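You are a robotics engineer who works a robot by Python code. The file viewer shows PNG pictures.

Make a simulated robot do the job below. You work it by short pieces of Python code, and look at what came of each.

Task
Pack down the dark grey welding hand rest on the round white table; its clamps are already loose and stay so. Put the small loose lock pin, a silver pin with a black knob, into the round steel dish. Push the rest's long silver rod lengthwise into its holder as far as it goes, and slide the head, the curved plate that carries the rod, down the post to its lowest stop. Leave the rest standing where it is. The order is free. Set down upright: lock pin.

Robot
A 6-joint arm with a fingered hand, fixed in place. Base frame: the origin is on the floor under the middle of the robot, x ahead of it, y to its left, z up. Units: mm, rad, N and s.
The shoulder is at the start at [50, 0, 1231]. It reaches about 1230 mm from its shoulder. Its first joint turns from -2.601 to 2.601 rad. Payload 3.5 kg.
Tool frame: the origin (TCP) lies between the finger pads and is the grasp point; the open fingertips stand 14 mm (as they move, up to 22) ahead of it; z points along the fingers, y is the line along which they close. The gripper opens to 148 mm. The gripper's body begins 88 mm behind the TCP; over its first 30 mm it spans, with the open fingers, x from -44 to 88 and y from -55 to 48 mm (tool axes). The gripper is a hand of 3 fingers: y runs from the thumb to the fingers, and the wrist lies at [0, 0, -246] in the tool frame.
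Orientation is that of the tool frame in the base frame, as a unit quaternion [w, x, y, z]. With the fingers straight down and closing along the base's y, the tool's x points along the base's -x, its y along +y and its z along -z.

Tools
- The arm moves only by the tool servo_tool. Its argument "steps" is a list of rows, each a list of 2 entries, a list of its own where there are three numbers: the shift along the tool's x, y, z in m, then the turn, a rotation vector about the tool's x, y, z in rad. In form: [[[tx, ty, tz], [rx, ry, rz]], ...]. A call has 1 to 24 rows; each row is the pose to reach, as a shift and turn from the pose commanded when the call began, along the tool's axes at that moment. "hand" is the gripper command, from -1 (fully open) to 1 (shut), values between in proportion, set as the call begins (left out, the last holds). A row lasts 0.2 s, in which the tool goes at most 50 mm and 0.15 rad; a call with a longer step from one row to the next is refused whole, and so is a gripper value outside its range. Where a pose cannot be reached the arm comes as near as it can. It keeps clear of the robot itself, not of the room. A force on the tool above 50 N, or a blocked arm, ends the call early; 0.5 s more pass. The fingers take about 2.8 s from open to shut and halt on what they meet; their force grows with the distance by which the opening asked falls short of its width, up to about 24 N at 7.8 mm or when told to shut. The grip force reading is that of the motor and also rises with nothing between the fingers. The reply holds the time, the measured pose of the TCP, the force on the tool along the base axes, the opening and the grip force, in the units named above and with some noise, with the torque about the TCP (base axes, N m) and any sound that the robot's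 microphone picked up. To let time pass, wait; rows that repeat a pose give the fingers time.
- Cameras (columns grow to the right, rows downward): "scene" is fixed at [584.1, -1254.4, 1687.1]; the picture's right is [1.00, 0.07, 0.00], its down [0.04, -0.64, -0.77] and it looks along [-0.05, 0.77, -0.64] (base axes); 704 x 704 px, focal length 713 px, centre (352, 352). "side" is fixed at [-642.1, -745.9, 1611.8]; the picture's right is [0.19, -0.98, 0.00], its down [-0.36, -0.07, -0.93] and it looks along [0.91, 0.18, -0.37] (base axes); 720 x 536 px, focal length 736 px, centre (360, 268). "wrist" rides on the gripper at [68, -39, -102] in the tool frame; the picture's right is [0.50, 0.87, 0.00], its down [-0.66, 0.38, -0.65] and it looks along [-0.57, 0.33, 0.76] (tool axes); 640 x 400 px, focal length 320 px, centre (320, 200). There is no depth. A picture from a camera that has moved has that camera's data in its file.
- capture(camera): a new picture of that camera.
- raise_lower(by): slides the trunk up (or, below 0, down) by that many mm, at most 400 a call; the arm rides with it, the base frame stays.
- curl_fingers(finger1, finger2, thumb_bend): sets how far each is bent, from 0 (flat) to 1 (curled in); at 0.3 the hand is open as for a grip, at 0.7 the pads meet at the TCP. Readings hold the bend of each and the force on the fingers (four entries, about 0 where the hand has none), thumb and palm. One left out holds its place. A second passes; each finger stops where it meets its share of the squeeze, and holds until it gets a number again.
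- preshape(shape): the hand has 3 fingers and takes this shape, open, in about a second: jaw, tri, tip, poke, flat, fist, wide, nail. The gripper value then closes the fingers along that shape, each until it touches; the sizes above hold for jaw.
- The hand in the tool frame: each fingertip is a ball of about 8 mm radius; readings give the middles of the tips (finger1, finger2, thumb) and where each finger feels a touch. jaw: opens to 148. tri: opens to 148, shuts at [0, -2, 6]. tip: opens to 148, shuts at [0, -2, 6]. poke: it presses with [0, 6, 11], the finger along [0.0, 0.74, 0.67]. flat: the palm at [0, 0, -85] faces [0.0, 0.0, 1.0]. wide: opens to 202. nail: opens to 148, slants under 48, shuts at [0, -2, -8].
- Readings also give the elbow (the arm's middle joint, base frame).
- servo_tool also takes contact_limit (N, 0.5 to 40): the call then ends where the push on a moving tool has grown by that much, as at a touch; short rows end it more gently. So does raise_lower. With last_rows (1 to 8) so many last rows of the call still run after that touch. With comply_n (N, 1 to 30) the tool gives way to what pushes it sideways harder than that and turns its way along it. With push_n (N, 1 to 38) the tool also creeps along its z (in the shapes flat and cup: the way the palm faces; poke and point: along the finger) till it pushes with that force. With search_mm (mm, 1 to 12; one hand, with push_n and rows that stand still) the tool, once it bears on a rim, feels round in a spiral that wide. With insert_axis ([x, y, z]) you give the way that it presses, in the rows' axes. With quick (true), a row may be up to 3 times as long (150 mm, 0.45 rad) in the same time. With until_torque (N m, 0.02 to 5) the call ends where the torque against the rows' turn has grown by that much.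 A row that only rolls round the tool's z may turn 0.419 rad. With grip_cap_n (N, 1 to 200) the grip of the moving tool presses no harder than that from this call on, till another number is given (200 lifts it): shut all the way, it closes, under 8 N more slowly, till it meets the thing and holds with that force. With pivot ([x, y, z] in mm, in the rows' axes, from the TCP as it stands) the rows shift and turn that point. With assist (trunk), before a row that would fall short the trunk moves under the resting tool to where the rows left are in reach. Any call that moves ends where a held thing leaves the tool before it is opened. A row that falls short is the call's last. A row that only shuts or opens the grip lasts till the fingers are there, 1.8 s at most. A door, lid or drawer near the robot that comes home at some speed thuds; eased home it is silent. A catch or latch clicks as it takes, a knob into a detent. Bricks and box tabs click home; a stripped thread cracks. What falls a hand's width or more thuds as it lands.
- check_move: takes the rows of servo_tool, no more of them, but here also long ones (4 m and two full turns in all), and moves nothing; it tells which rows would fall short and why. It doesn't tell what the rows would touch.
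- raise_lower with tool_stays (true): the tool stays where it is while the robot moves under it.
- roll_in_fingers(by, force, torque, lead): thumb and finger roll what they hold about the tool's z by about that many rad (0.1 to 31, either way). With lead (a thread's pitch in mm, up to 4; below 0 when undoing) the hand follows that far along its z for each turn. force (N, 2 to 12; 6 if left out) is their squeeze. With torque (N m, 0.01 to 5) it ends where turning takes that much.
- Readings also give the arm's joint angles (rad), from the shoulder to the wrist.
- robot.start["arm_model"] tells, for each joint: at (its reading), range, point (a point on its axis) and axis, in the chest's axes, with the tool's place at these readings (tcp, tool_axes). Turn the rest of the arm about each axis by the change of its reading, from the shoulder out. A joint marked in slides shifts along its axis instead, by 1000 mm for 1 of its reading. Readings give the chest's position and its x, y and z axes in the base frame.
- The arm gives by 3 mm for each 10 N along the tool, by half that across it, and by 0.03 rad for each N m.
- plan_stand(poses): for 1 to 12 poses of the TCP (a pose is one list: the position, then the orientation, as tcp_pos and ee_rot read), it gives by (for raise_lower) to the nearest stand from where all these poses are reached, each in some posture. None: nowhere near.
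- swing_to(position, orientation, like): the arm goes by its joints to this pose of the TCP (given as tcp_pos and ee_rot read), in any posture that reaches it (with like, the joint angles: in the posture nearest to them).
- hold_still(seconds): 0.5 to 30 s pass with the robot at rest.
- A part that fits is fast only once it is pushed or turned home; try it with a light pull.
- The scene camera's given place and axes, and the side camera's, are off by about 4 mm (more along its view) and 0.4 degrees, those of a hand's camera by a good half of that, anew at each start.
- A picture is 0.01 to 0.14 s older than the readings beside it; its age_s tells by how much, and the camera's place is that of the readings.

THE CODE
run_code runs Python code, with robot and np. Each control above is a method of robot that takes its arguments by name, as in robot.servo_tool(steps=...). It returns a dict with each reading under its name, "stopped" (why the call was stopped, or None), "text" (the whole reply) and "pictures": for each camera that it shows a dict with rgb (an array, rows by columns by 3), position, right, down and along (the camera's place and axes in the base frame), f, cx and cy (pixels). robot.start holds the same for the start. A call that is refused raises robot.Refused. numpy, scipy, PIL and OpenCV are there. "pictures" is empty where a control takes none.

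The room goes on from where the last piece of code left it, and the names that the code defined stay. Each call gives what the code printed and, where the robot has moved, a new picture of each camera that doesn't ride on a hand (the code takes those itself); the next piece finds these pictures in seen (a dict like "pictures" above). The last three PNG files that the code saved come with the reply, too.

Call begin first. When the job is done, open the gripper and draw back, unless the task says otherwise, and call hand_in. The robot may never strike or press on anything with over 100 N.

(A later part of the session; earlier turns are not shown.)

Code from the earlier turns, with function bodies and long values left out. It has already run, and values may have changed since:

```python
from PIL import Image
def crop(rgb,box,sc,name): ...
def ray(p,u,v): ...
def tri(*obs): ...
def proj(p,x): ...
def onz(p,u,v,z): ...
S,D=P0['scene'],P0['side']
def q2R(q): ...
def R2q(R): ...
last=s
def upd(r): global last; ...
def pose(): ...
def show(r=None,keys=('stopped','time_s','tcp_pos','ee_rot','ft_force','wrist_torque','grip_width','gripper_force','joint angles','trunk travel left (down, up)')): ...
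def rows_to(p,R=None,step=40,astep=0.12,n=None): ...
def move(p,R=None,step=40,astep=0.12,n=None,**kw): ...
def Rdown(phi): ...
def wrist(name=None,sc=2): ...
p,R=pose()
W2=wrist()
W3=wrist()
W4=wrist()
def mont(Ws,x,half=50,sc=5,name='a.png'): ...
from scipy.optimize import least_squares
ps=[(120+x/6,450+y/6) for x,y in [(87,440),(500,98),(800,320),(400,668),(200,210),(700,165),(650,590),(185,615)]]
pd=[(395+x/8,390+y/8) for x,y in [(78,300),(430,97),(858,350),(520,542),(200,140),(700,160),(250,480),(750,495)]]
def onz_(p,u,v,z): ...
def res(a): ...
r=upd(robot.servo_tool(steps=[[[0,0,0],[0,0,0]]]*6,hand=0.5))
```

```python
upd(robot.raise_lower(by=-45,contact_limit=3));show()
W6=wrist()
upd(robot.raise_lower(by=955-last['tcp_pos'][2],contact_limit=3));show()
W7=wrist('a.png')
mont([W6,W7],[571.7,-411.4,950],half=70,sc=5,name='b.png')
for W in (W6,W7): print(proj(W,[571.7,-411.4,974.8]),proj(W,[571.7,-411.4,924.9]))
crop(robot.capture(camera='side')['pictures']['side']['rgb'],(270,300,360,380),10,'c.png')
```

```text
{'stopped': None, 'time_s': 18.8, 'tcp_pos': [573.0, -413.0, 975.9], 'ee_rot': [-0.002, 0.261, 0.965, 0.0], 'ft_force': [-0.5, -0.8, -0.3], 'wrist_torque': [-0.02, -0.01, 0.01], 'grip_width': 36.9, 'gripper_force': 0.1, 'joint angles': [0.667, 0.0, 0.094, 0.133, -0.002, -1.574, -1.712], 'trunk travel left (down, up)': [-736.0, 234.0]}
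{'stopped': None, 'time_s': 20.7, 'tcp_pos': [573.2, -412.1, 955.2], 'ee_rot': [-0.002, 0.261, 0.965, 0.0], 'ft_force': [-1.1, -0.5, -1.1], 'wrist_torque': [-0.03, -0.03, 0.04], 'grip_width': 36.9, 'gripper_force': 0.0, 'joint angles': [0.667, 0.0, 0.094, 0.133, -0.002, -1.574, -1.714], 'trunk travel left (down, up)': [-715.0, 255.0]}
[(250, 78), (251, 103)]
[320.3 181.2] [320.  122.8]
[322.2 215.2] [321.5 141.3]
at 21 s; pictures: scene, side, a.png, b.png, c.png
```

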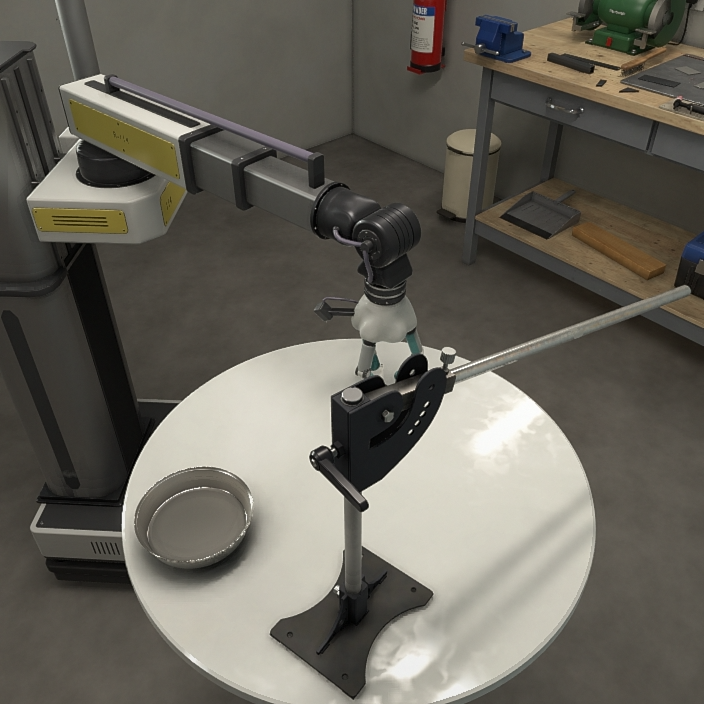

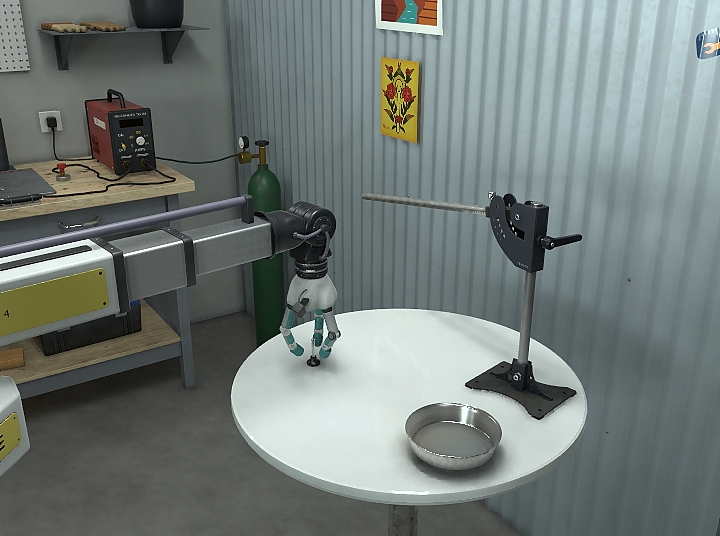

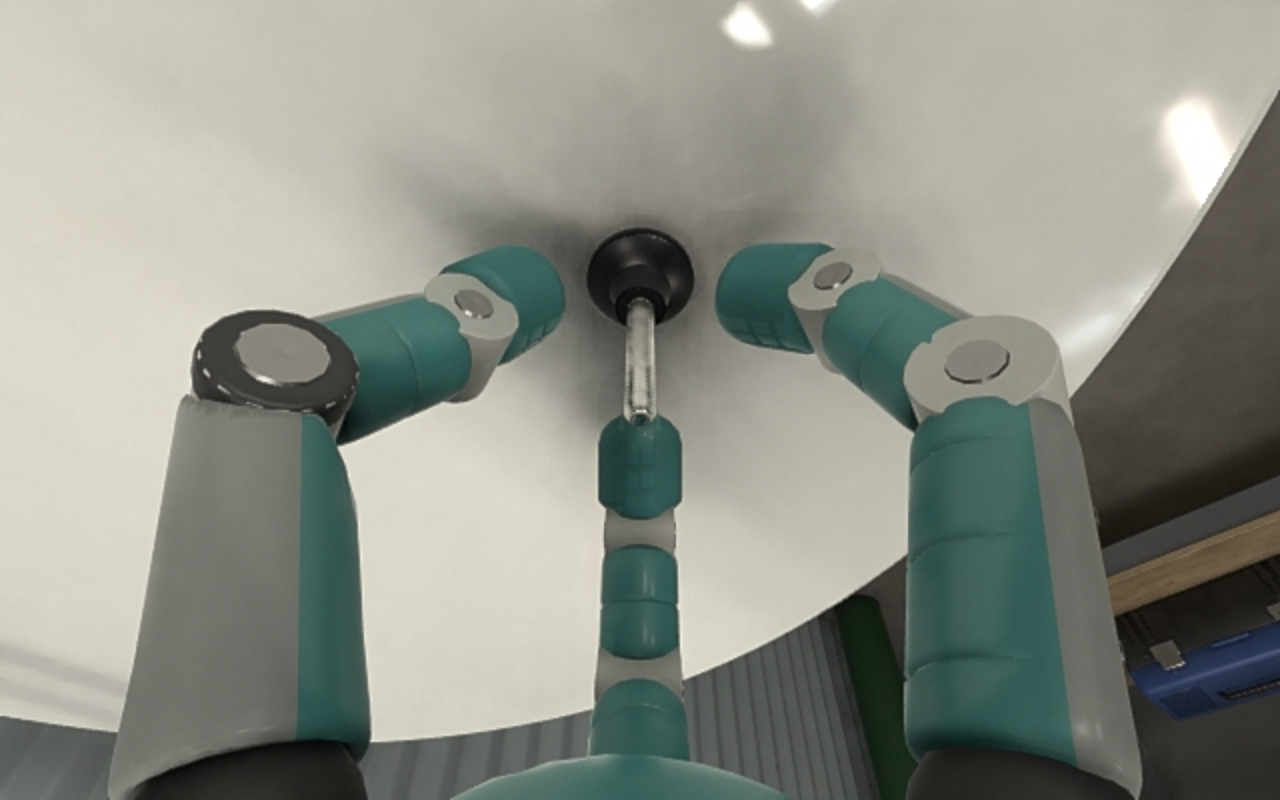

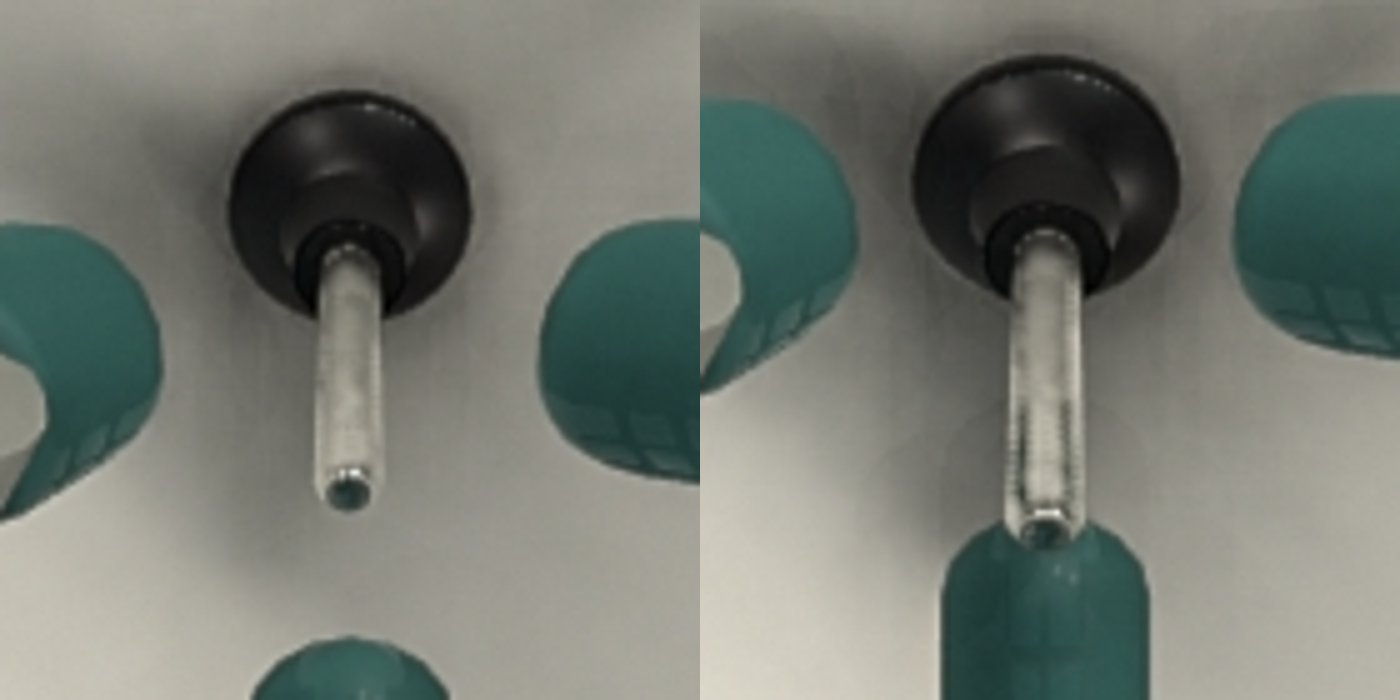

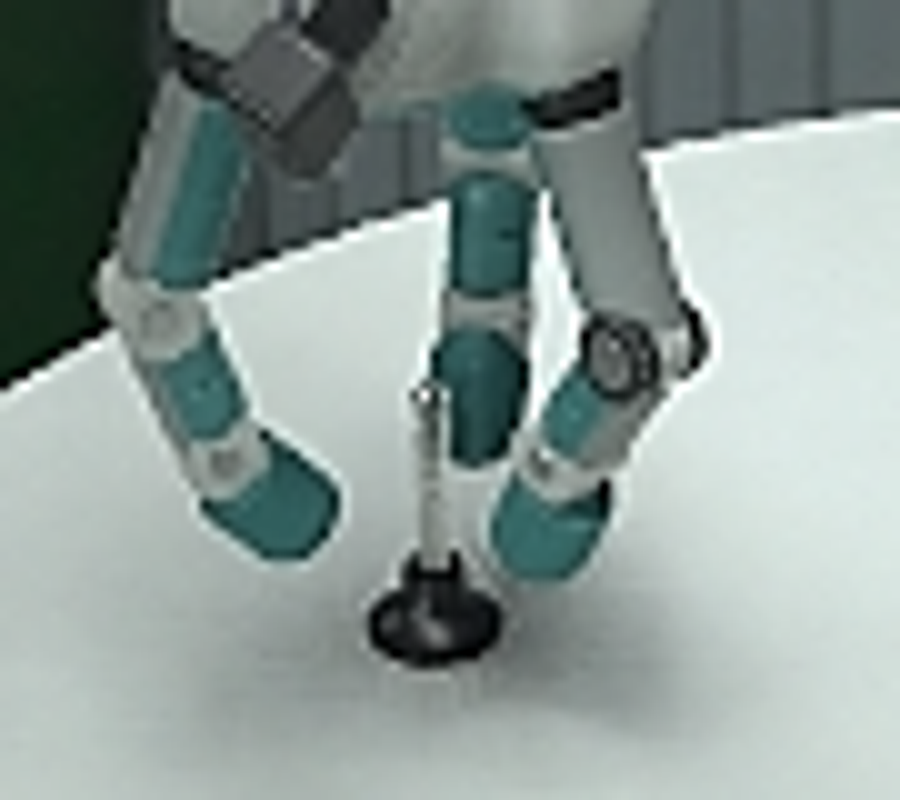

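```python
ot=[(W2,270+279/5,54+389/5),(W3,270+266/5,52+393/5),(W4,269+279/5,52+368/5),(W6,250+348/5,78+494/5),(W7,251+345/5,103+533/5)]
ok=[(W2,270+276/5,54+193/5),(W3,270+266/5,52+201/5),(W4,269+276/5,52+175/5),(W6,250+349/5,78+207/5),(W7,251+346/5,103+180/5)]
print(tri(*ot),tri(*ok))
p,R=pose()
for t in last['fingertips']: print(t,proj(W7,p+R@np.array(t)))
print(proj(W7,p+R@np.array([0,0,6])))
print(R.T@(W7['position']-p), R.T@W7['along'])
for z in (970,972,974): print(R.T@(onz_(W7,320,209.6,z)-p), R.T@(onz_(W7,320.2,139,z-50)-p))
```

```text
(array([ 571.7, -411.5,  973.2]), [0.8, 0.6, 1.2, 0.9, 1.1]) (array([ 571.4, -411.3,  923.9]), [0.7, 0.5, 1.2, 1.0, 0.8])
[23.5, 13.8, 5.6] [382.4 147.2]
[-23.4, 12.9, 5.7] [318.7 221.8]
[0.1, -27.3, 6.1] [258.4 145.4]
[320.1 174.8]
[ 67.40714665 -39.21954951 -99.89946705] [-0.56554917  0.32868967  0.75637824]
[ -0.17544425   0.06239546 -14.80086132] [-0.20070732  0.1515634  35.19934821]
[  1.40728621  -0.85755641 -16.79380291] [ 0.79793158 -0.42998922 33.20379702]
[  2.99001668  -1.77750829 -18.78674449] [ 1.79657049 -1.01154185 31.20824584]
at 21 s; pictures: none, as the robot has not moved
```

```python
Z=[[0,0,0],[0,0,0]]
upd(robot.servo_tool(steps=[[[0.0011,-0.0006,0],[0,0,0]]]*3,hand=0.75));show()
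W8=wrist()
r=upd(robot.servo_tool(steps=[Z]*8,hand=1,grip_cap_n=6));print(r['text'])
W9=wrist('a.png')
mont([W8,W9],[571.7,-411.4,950],half=70,sc=5,name='b.png')
crop(robot.capture(camera='side')['pictures']['side']['rgb'],(270,300,360,380),10,'c.png')
```

```text
{'stopped': None, 'time_s': 21.7, 'tcp_pos': [572.5, -412.6, 954.6], 'ee_rot': [-0.002, 0.261, 0.965, 0.0], 'ft_force': [0.7, -0.3, 0.1], 'wrist_torque': [-0.02, 0.0, -0.01], 'grip_width': 20.7, 'gripper_force': 0.1, 'joint angles': [0.667, 0.0, 0.094, 0.133, -0.002, -1.574, -1.712], 'trunk travel left (down, up)': [-715.0, 255.0]}
time_s: 24.2
tcp_pos: [572.5, -412.6, 954.6]
ee_rot: [-0.002, 0.261, 0.965, 0.0]
ft_force: [0.1, -0.5, 0.3]
mean force: [0.0, -0.17, 0.05]
wrist_torque: [-0.03, -0.02, 0.03]
grip_width: 3.4
gripper_force: 6.1
shape: tip
bend: [0.7, 0.7, 0.69]
finger forces: [5.4, 5.6, 0.0, 0.0, 5.1, 0.0]
fingertips: [[6.9, 4.4, 5.9], [-6.3, 4.8, 5.6], [0.8, -9.3, 5.2]]
touch: [[2.5, 1.4, 6.3], [-2.5, 1.2, 5.8], [0.1, -4.2, 5.4]]
joint angles: [0.667, 0.0, 0.094, 0.133, -0.002, -1.574, -1.714]
elbow: [492.8, -351.2, 1202.3]
joints allow a turn about the tool's z of: [4.712, -1.222]
trunk travel left (down, up): [-715.0, 255.0]
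chest position: [-0.7, 0.5, 1200.8]
chest axes: [[1.0, 0.0, 0.0], [0.0, 1.0, 0.0], [0.0, 0.0, 1.0]]
[(246, 107), (246, 107)]
at 24 s; pictures: scene, side, a.png, b.png, c.png
```

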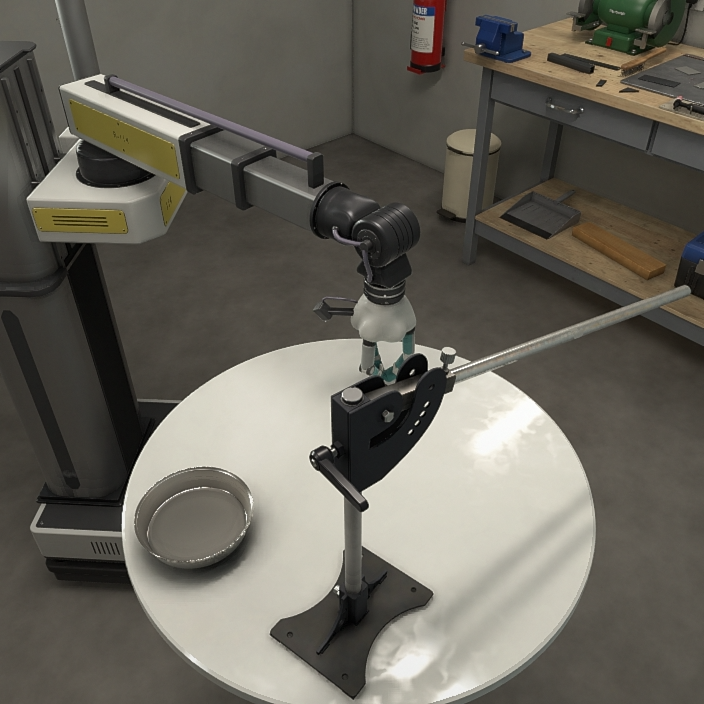

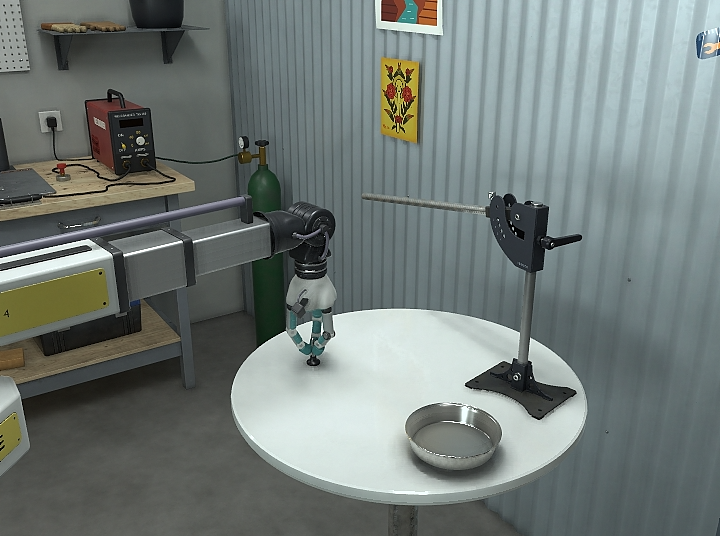

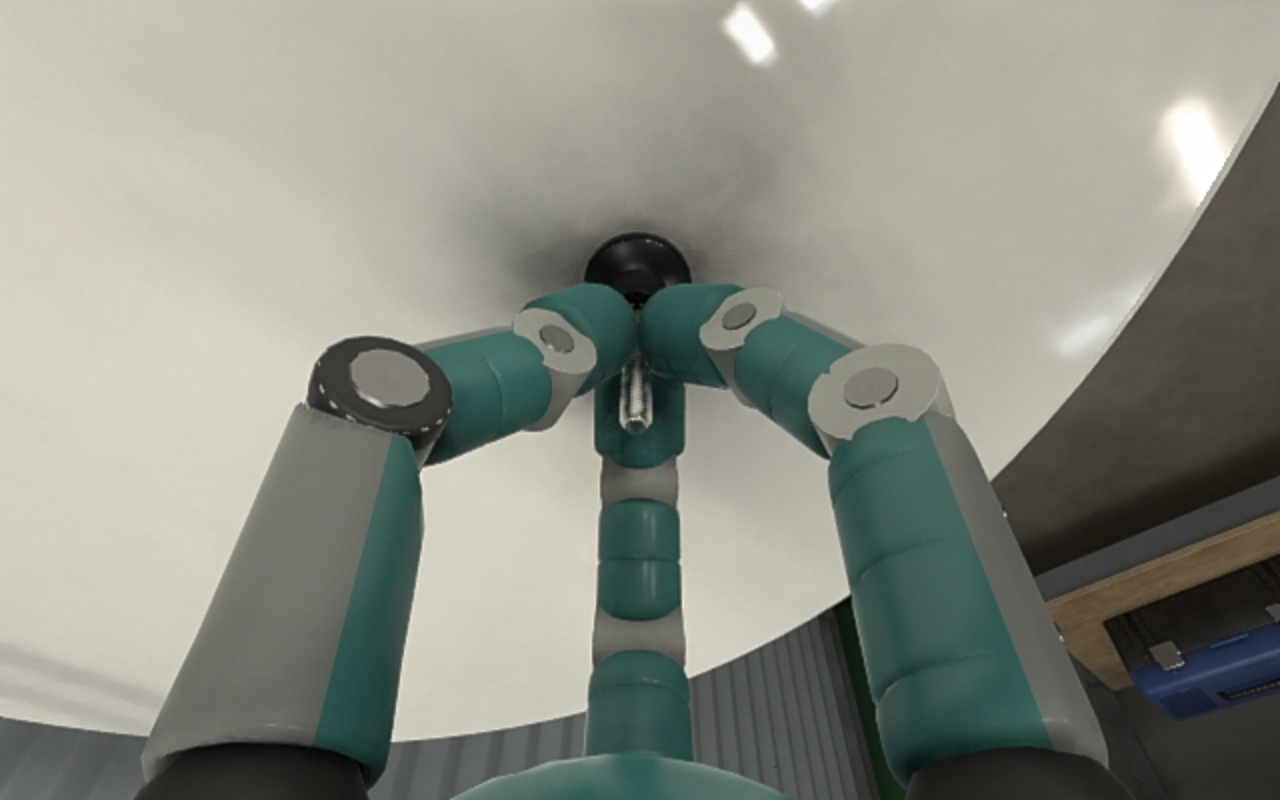

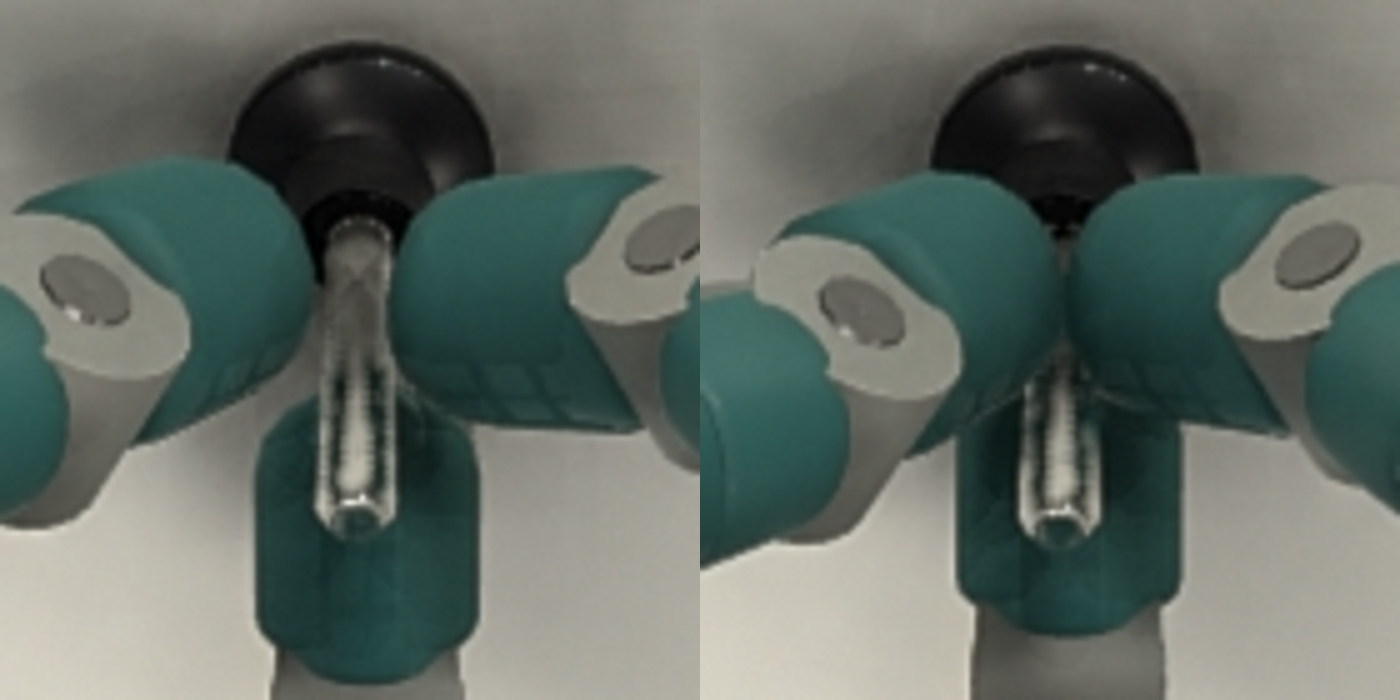

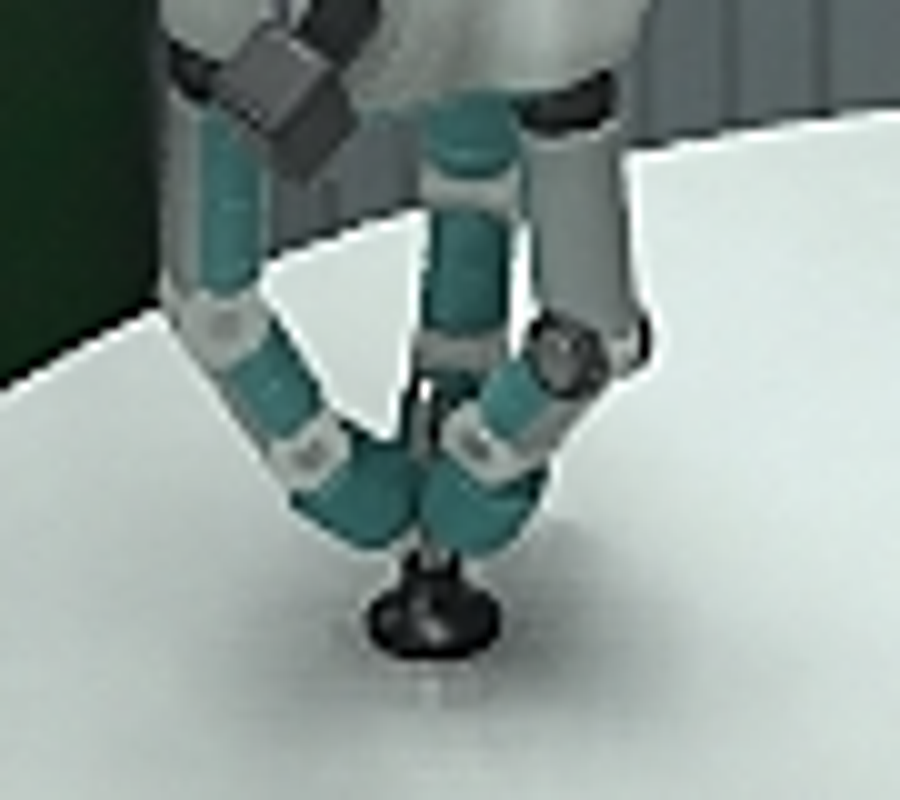

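```python
zgrasp=last['tcp_pos'][2]
upd(robot.raise_lower(by=15,contact_limit=5));show()
upd(robot.raise_lower(by=60));show()
W10=wrist()
p,R=pose()
if last['gripper_force']>3:
    print(robot.check_move(steps=rows_to([346.7,-701.5,p[2]],step=20))['text'])
    move([346.7,-701.5,p[2]],Rdown(np.pi/2-np.radians(30)),step=20);print(last['text'])
W11=wrist('a.png')
Image.fromarray(np.hstack([W['rgb'][100:240,250:390] for W in (W9,W10,W11)])).resize((1680,560),Image.BICUBIC).save('b.png')
```

```text
{'stopped': None, 'time_s': 25.7, 'tcp_pos': [572.9, -411.9, 969.5], 'ee_rot': [-0.002, 0.261, 0.965, 0.0], 'ft_force': [0.1, -0.1, -0.3], 'wrist_torque': [0.03, -0.04, -0.02], 'grip_width': 3.6, 'gripper_force': 5.7, 'joint angles': [0.667, 0.0, 0.094, 0.133, -0.002, -1.574, -1.714], 'trunk travel left (down, up)': [-730.0, 240.0]}
{'stopped': None, 'time_s': 26.8, 'tcp_pos': [572.8, -411.5, 1030.7], 'ee_rot': [-0.002, 0.261, 0.965, 0.0], 'ft_force': [-0.2, 0.3, 0.2], 'wrist_torque': [0.02, -0.03, -0.01], 'grip_width': 3.6, 'gripper_force': 6.3, 'joint angles': [0.668, 0.0, 0.094, 0.133, -0.002, -1.574, -1.714], 'trunk travel left (down, up)': [-790.0, 180.0]}
every row is in reach
fingertips at the last pose, as now bent (base frame): [[344.0, -696.0, 1022.0], [357.0, -703.0, 1022.0], [343.0, -711.0, 1022.0]]
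time_s: 31.1
tcp_pos: [348.1, -704.7, 1029.2]
ee_rot: [-0.002, 0.256, 0.967, 0.001]
ft_force: [0.8, -0.2, -0.1]
wrist_torque: [0.01, -0.02, 0.0]
grip_width: 3.6
gripper_force: 6.5
shape: tip
bend: [0.7, 0.7, 0.69]
finger forces: [4.8, 4.9, 0.0, 0.1, 5.3, 0.0]
fingertips: [[6.9, 4.4, 5.9], [-8.5, 3.7, 6.0], [0.5, -9.4, 6.0]]
touch: [[2.1, 1.6, 6.1], [-3.5, 0.9, 5.5], [-0.2, -4.2, 6.0]]
joint angles: [1.171, 0.0, 0.145, 0.18, 0.0, -1.574, -2.225]
elbow: [309.9, -611.3, 1276.4]
joints allow a turn about the tool's z of: [0.0, 0.0]
trunk travel left (down, up): [-790.0, 180.0]
chest position: [-0.4, -0.1, 1275.9]
chest axes: [[1.0, 0.0, 0.0], [0.0, 1.0, 0.0001], [0.0, -0.0001, 1.0]]
at 31 s; pictures: scene, side, a.png, b.png
```

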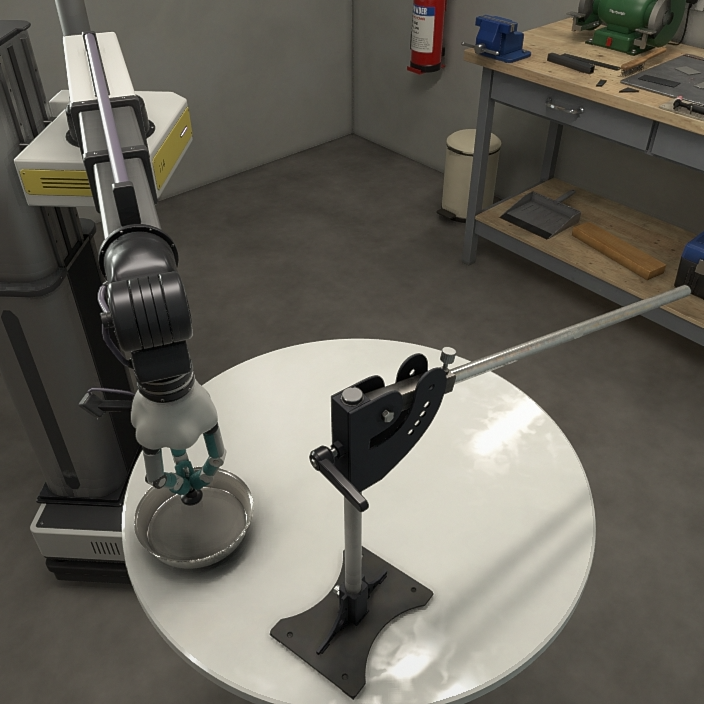

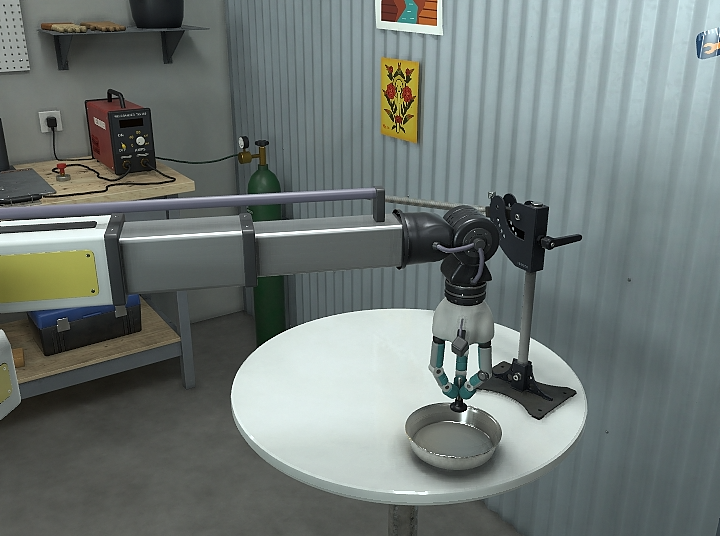

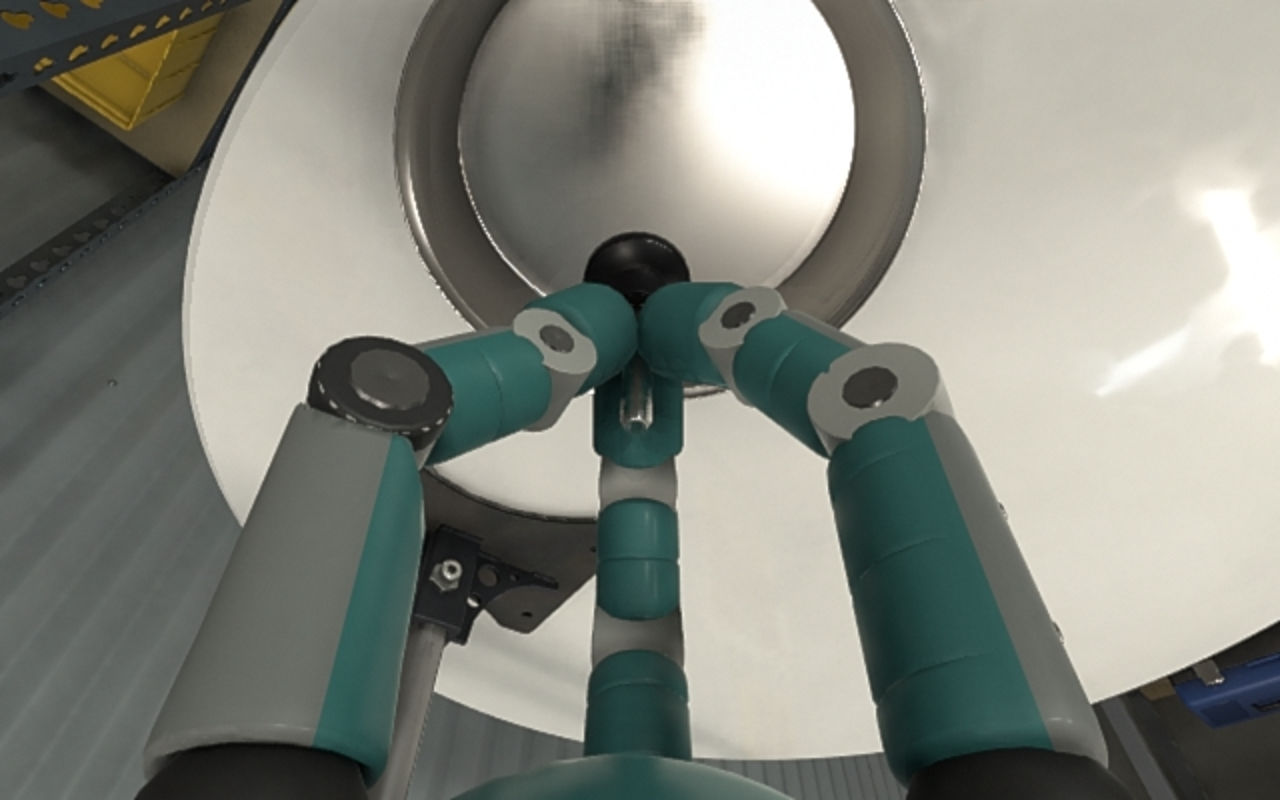

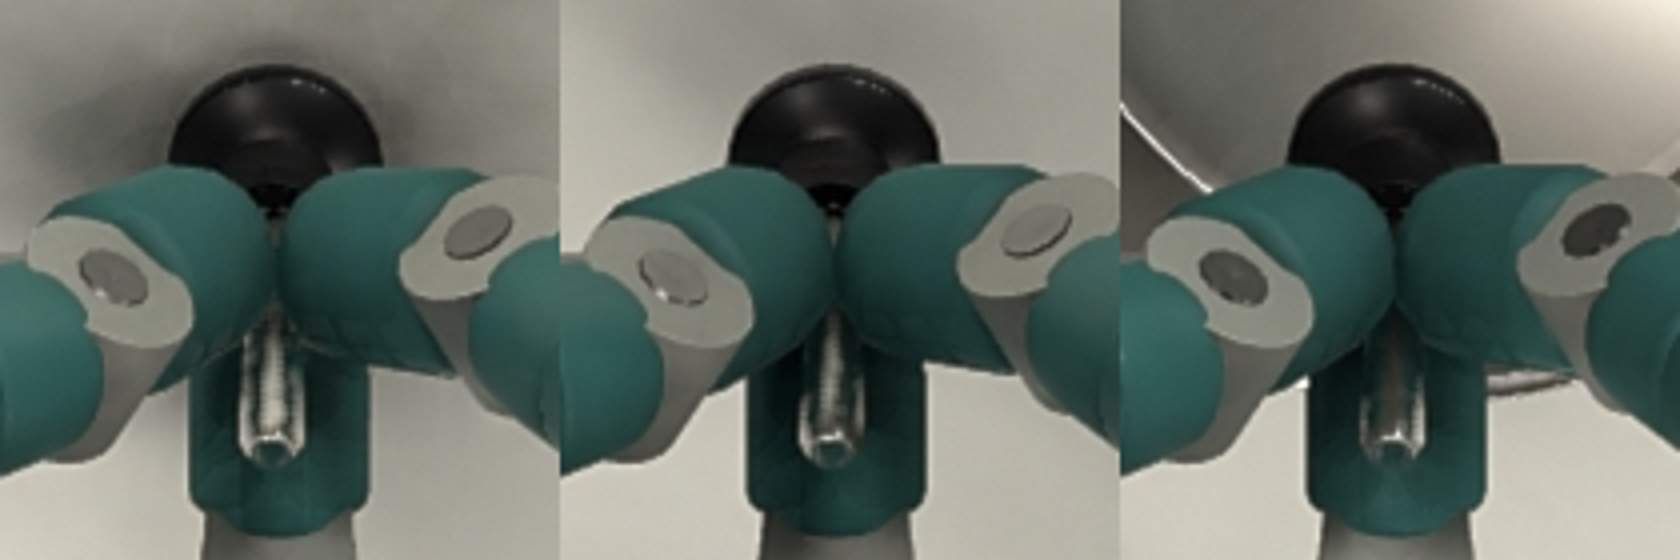

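```python
upd(robot.raise_lower(by=-60,contact_limit=2));show()
def still(t=0.6):
    r=upd(robot.hold_still(seconds=t)); return r
r=still();print(r['text'])
for i in range(14):
    r=upd(robot.raise_lower(by=-1.5 if i>2 else -2,contact_limit=1.5))
    st=r['stopped']
    r=still()
    f=r.get('mean force',r['ft_force'])
    print(i,st,r['tcp_pos'],f,r['grip_width'])
    if f[2]>0.7 or st: break
W12=wrist('a.png')
Image.fromarray(np.hstack([W['rgb'][100:240,250:390] for W in (W11,W12)])).resize((1120,560),Image.BICUBIC).save('b.png')
crop(robot.capture(camera='side')['pictures']['side']['rgb'],(395,380,515,480),8,'c.png')
```

```text
{'stopped': None, 'time_s': 35.3, 'tcp_pos': [348.3, -703.9, 968.6], 'ee_rot': [-0.002, 0.256, 0.967, 0.001], 'ft_force': [0.4, 0.2, 0.5], 'wrist_torque': [-0.03, 0.02, -0.01], 'grip_width': 3.6, 'gripper_force': 6.4, 'joint angles': [1.171, 0.0, 0.145, 0.18, 0.0, -1.574, -2.225], 'trunk travel left (down, up)': [-730.0, 240.0]}
time_s: 35.9
tcp_pos: [348.3, -704.0, 968.6]
ee_rot: [-0.002, 0.256, 0.967, 0.001]
ft_force: [-0.1, -0.7, 0.0]
mean force: [-0.23, 0.02, -0.44]
wrist_torque: [-0.05, 0.02, -0.02]
grip_width: 3.6
gripper_force: 5.5
shape: tip
bend: [0.7, 0.7, 0.69]
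finger forces: [4.7, 4.9, 0.0, 0.0, 5.4, 0.0]
fingertips: [[6.9, 4.4, 5.9], [-8.5, 3.7, 6.0], [0.5, -9.4, 6.0]]
touch: [[1.8, 0.8, 6.6], [-3.4, 0.5, 6.0], [0.0, -4.0, 5.5]]
joint angles: [1.171, 0.0, 0.145, 0.18, 0.0, -1.574, -2.225]
elbow: [306.3, -613.1, 1216.0]
trunk travel left (down, up): [-730.0, 240.0]
chest position: [1.8, 0.5, 1215.7]
chest axes: [[1.0, 0.0, 0.0], [0.0, 1.0, 0.0001], [0.0, -0.0001, 1.0]]
0 the force on the tool changed by as much as was asked; the commanded pose is now the measured one [346.5, -703.4, 967.1] [-0.14, -0.12, 1.73] 3.6
at 38 s; pictures: scene, side, a.png, b.png, c.png
```

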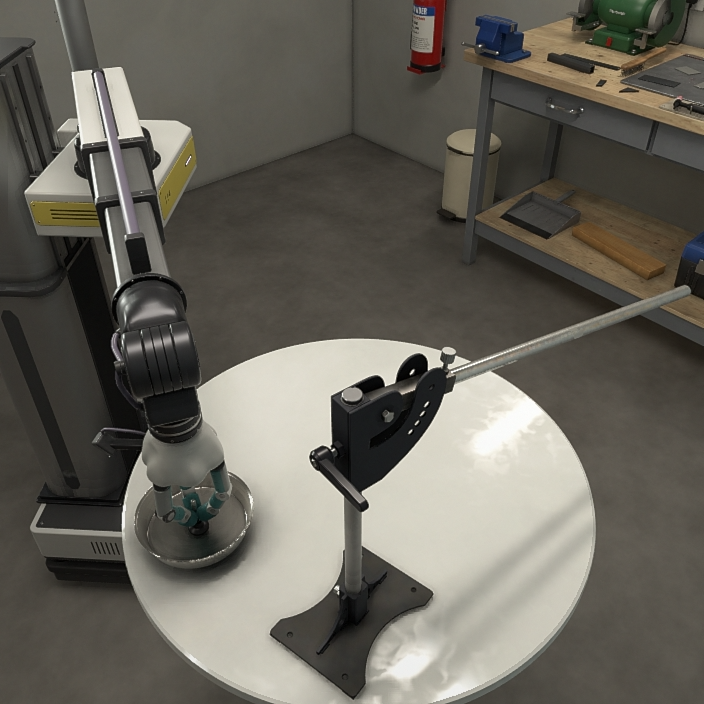

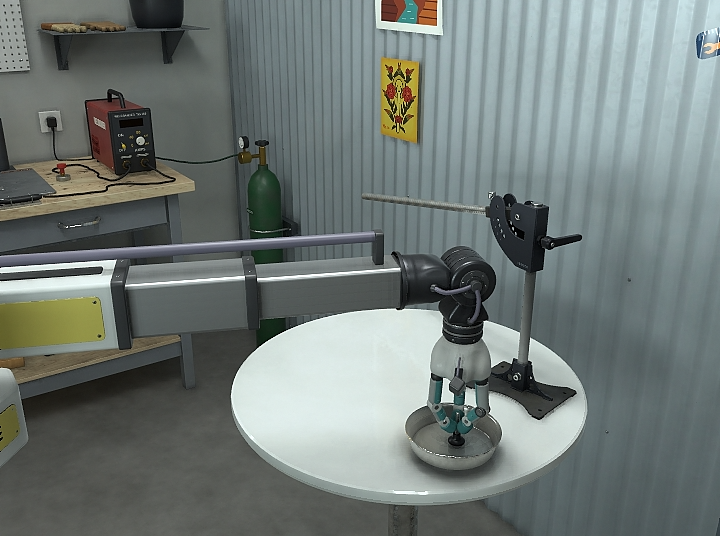

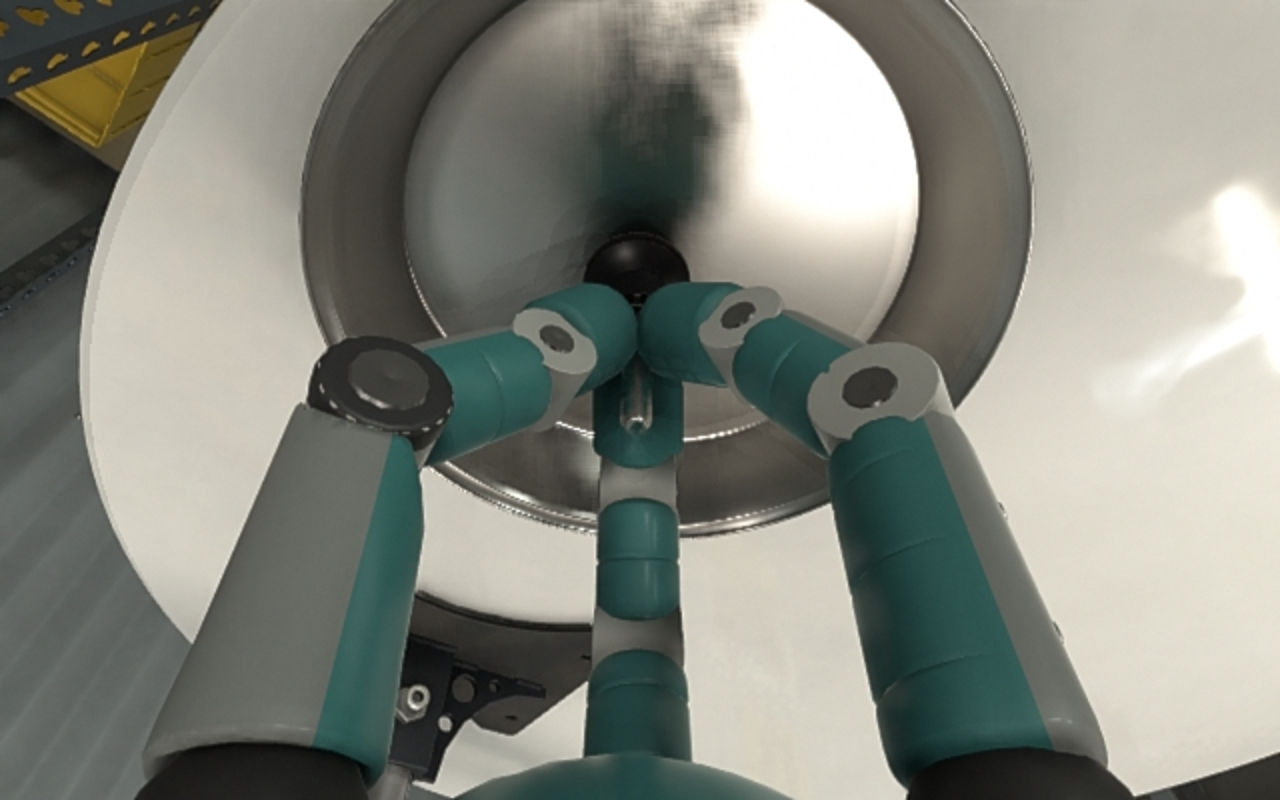

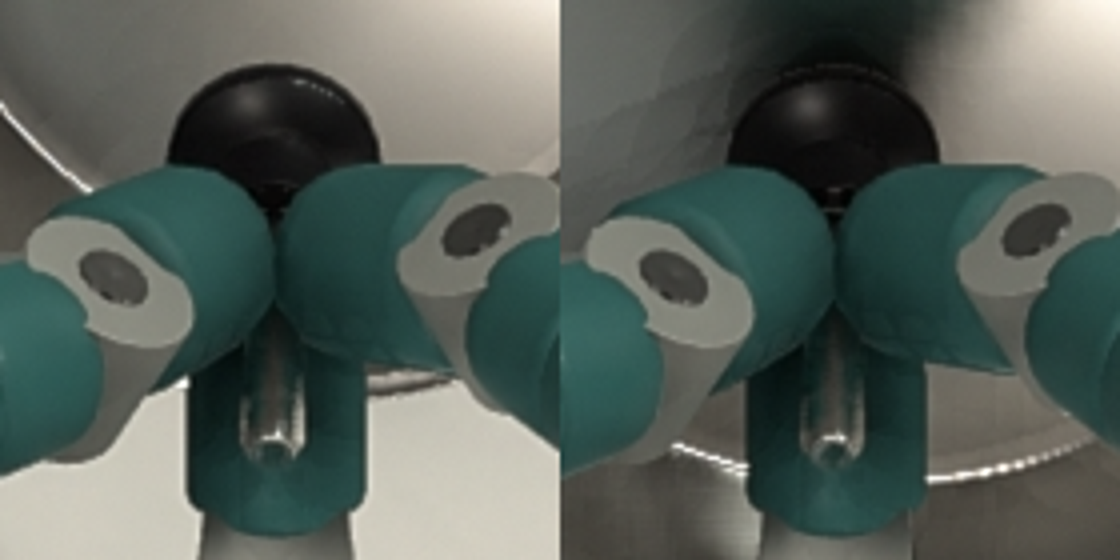

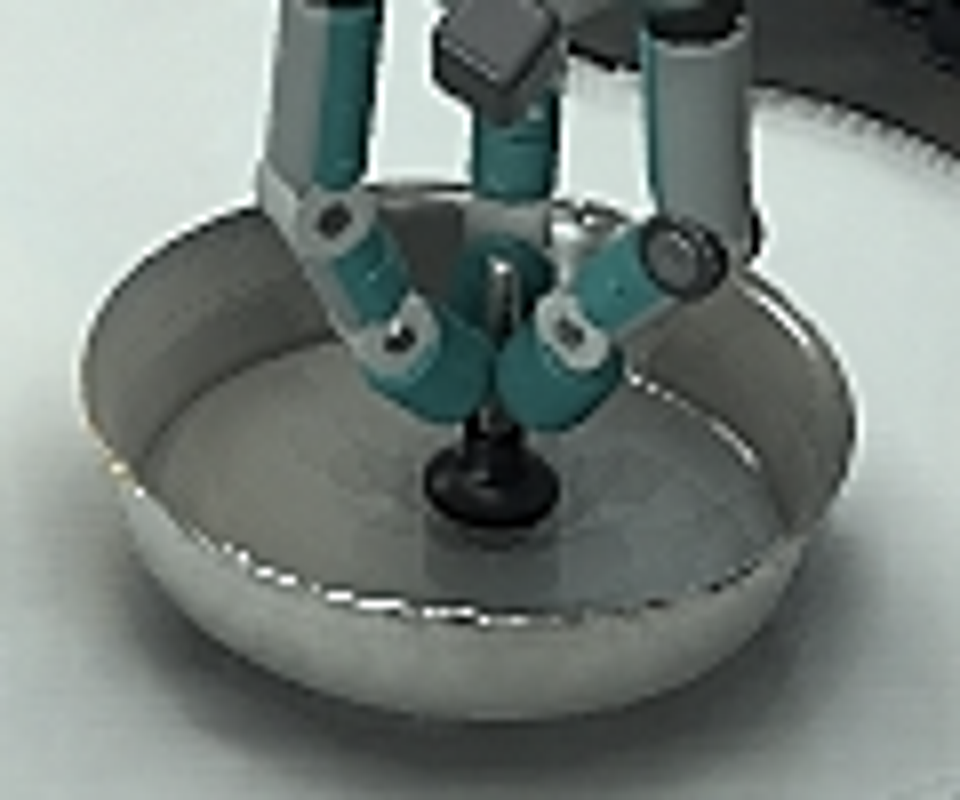

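```python
r=still(1.0);print(r['mean force'])
if r['mean force'][2]>0.7:
    for h in (0.88,0.75,0.5):
        r=upd(robot.servo_tool(steps=[Z]*3,hand=h));print(h,r['tcp_pos'],r['grip_width'],r.get('mean force'),r['finger forces'])
W13=wrist('a.png')
crop(robot.capture(camera='side')['pictures']['side']['rgb'],(395,380,515,480),8,'c.png')
```

```text
[-0.05, -0.08, 1.79]
0.88 [346.6, -703.5, 967.0] 7.7 [-0.09, 0.04, 0.67] [0.0, 0.0, 0.0, 0.0, 0.0, 0.1]
0.75 [346.6, -703.5, 967.0] 18.6 [0.08, -0.08, 0.11] [0.0, 0.0, 0.0, 0.0, 0.1, 0.1]
0.5 [346.6, -703.5, 967.0] 36.3 [0.11, -0.01, -0.15] [0.0, 0.0, 0.1, 0.1, 0.0, 0.0]
at 42 s; pictures: scene, side, a.png, c.png
```

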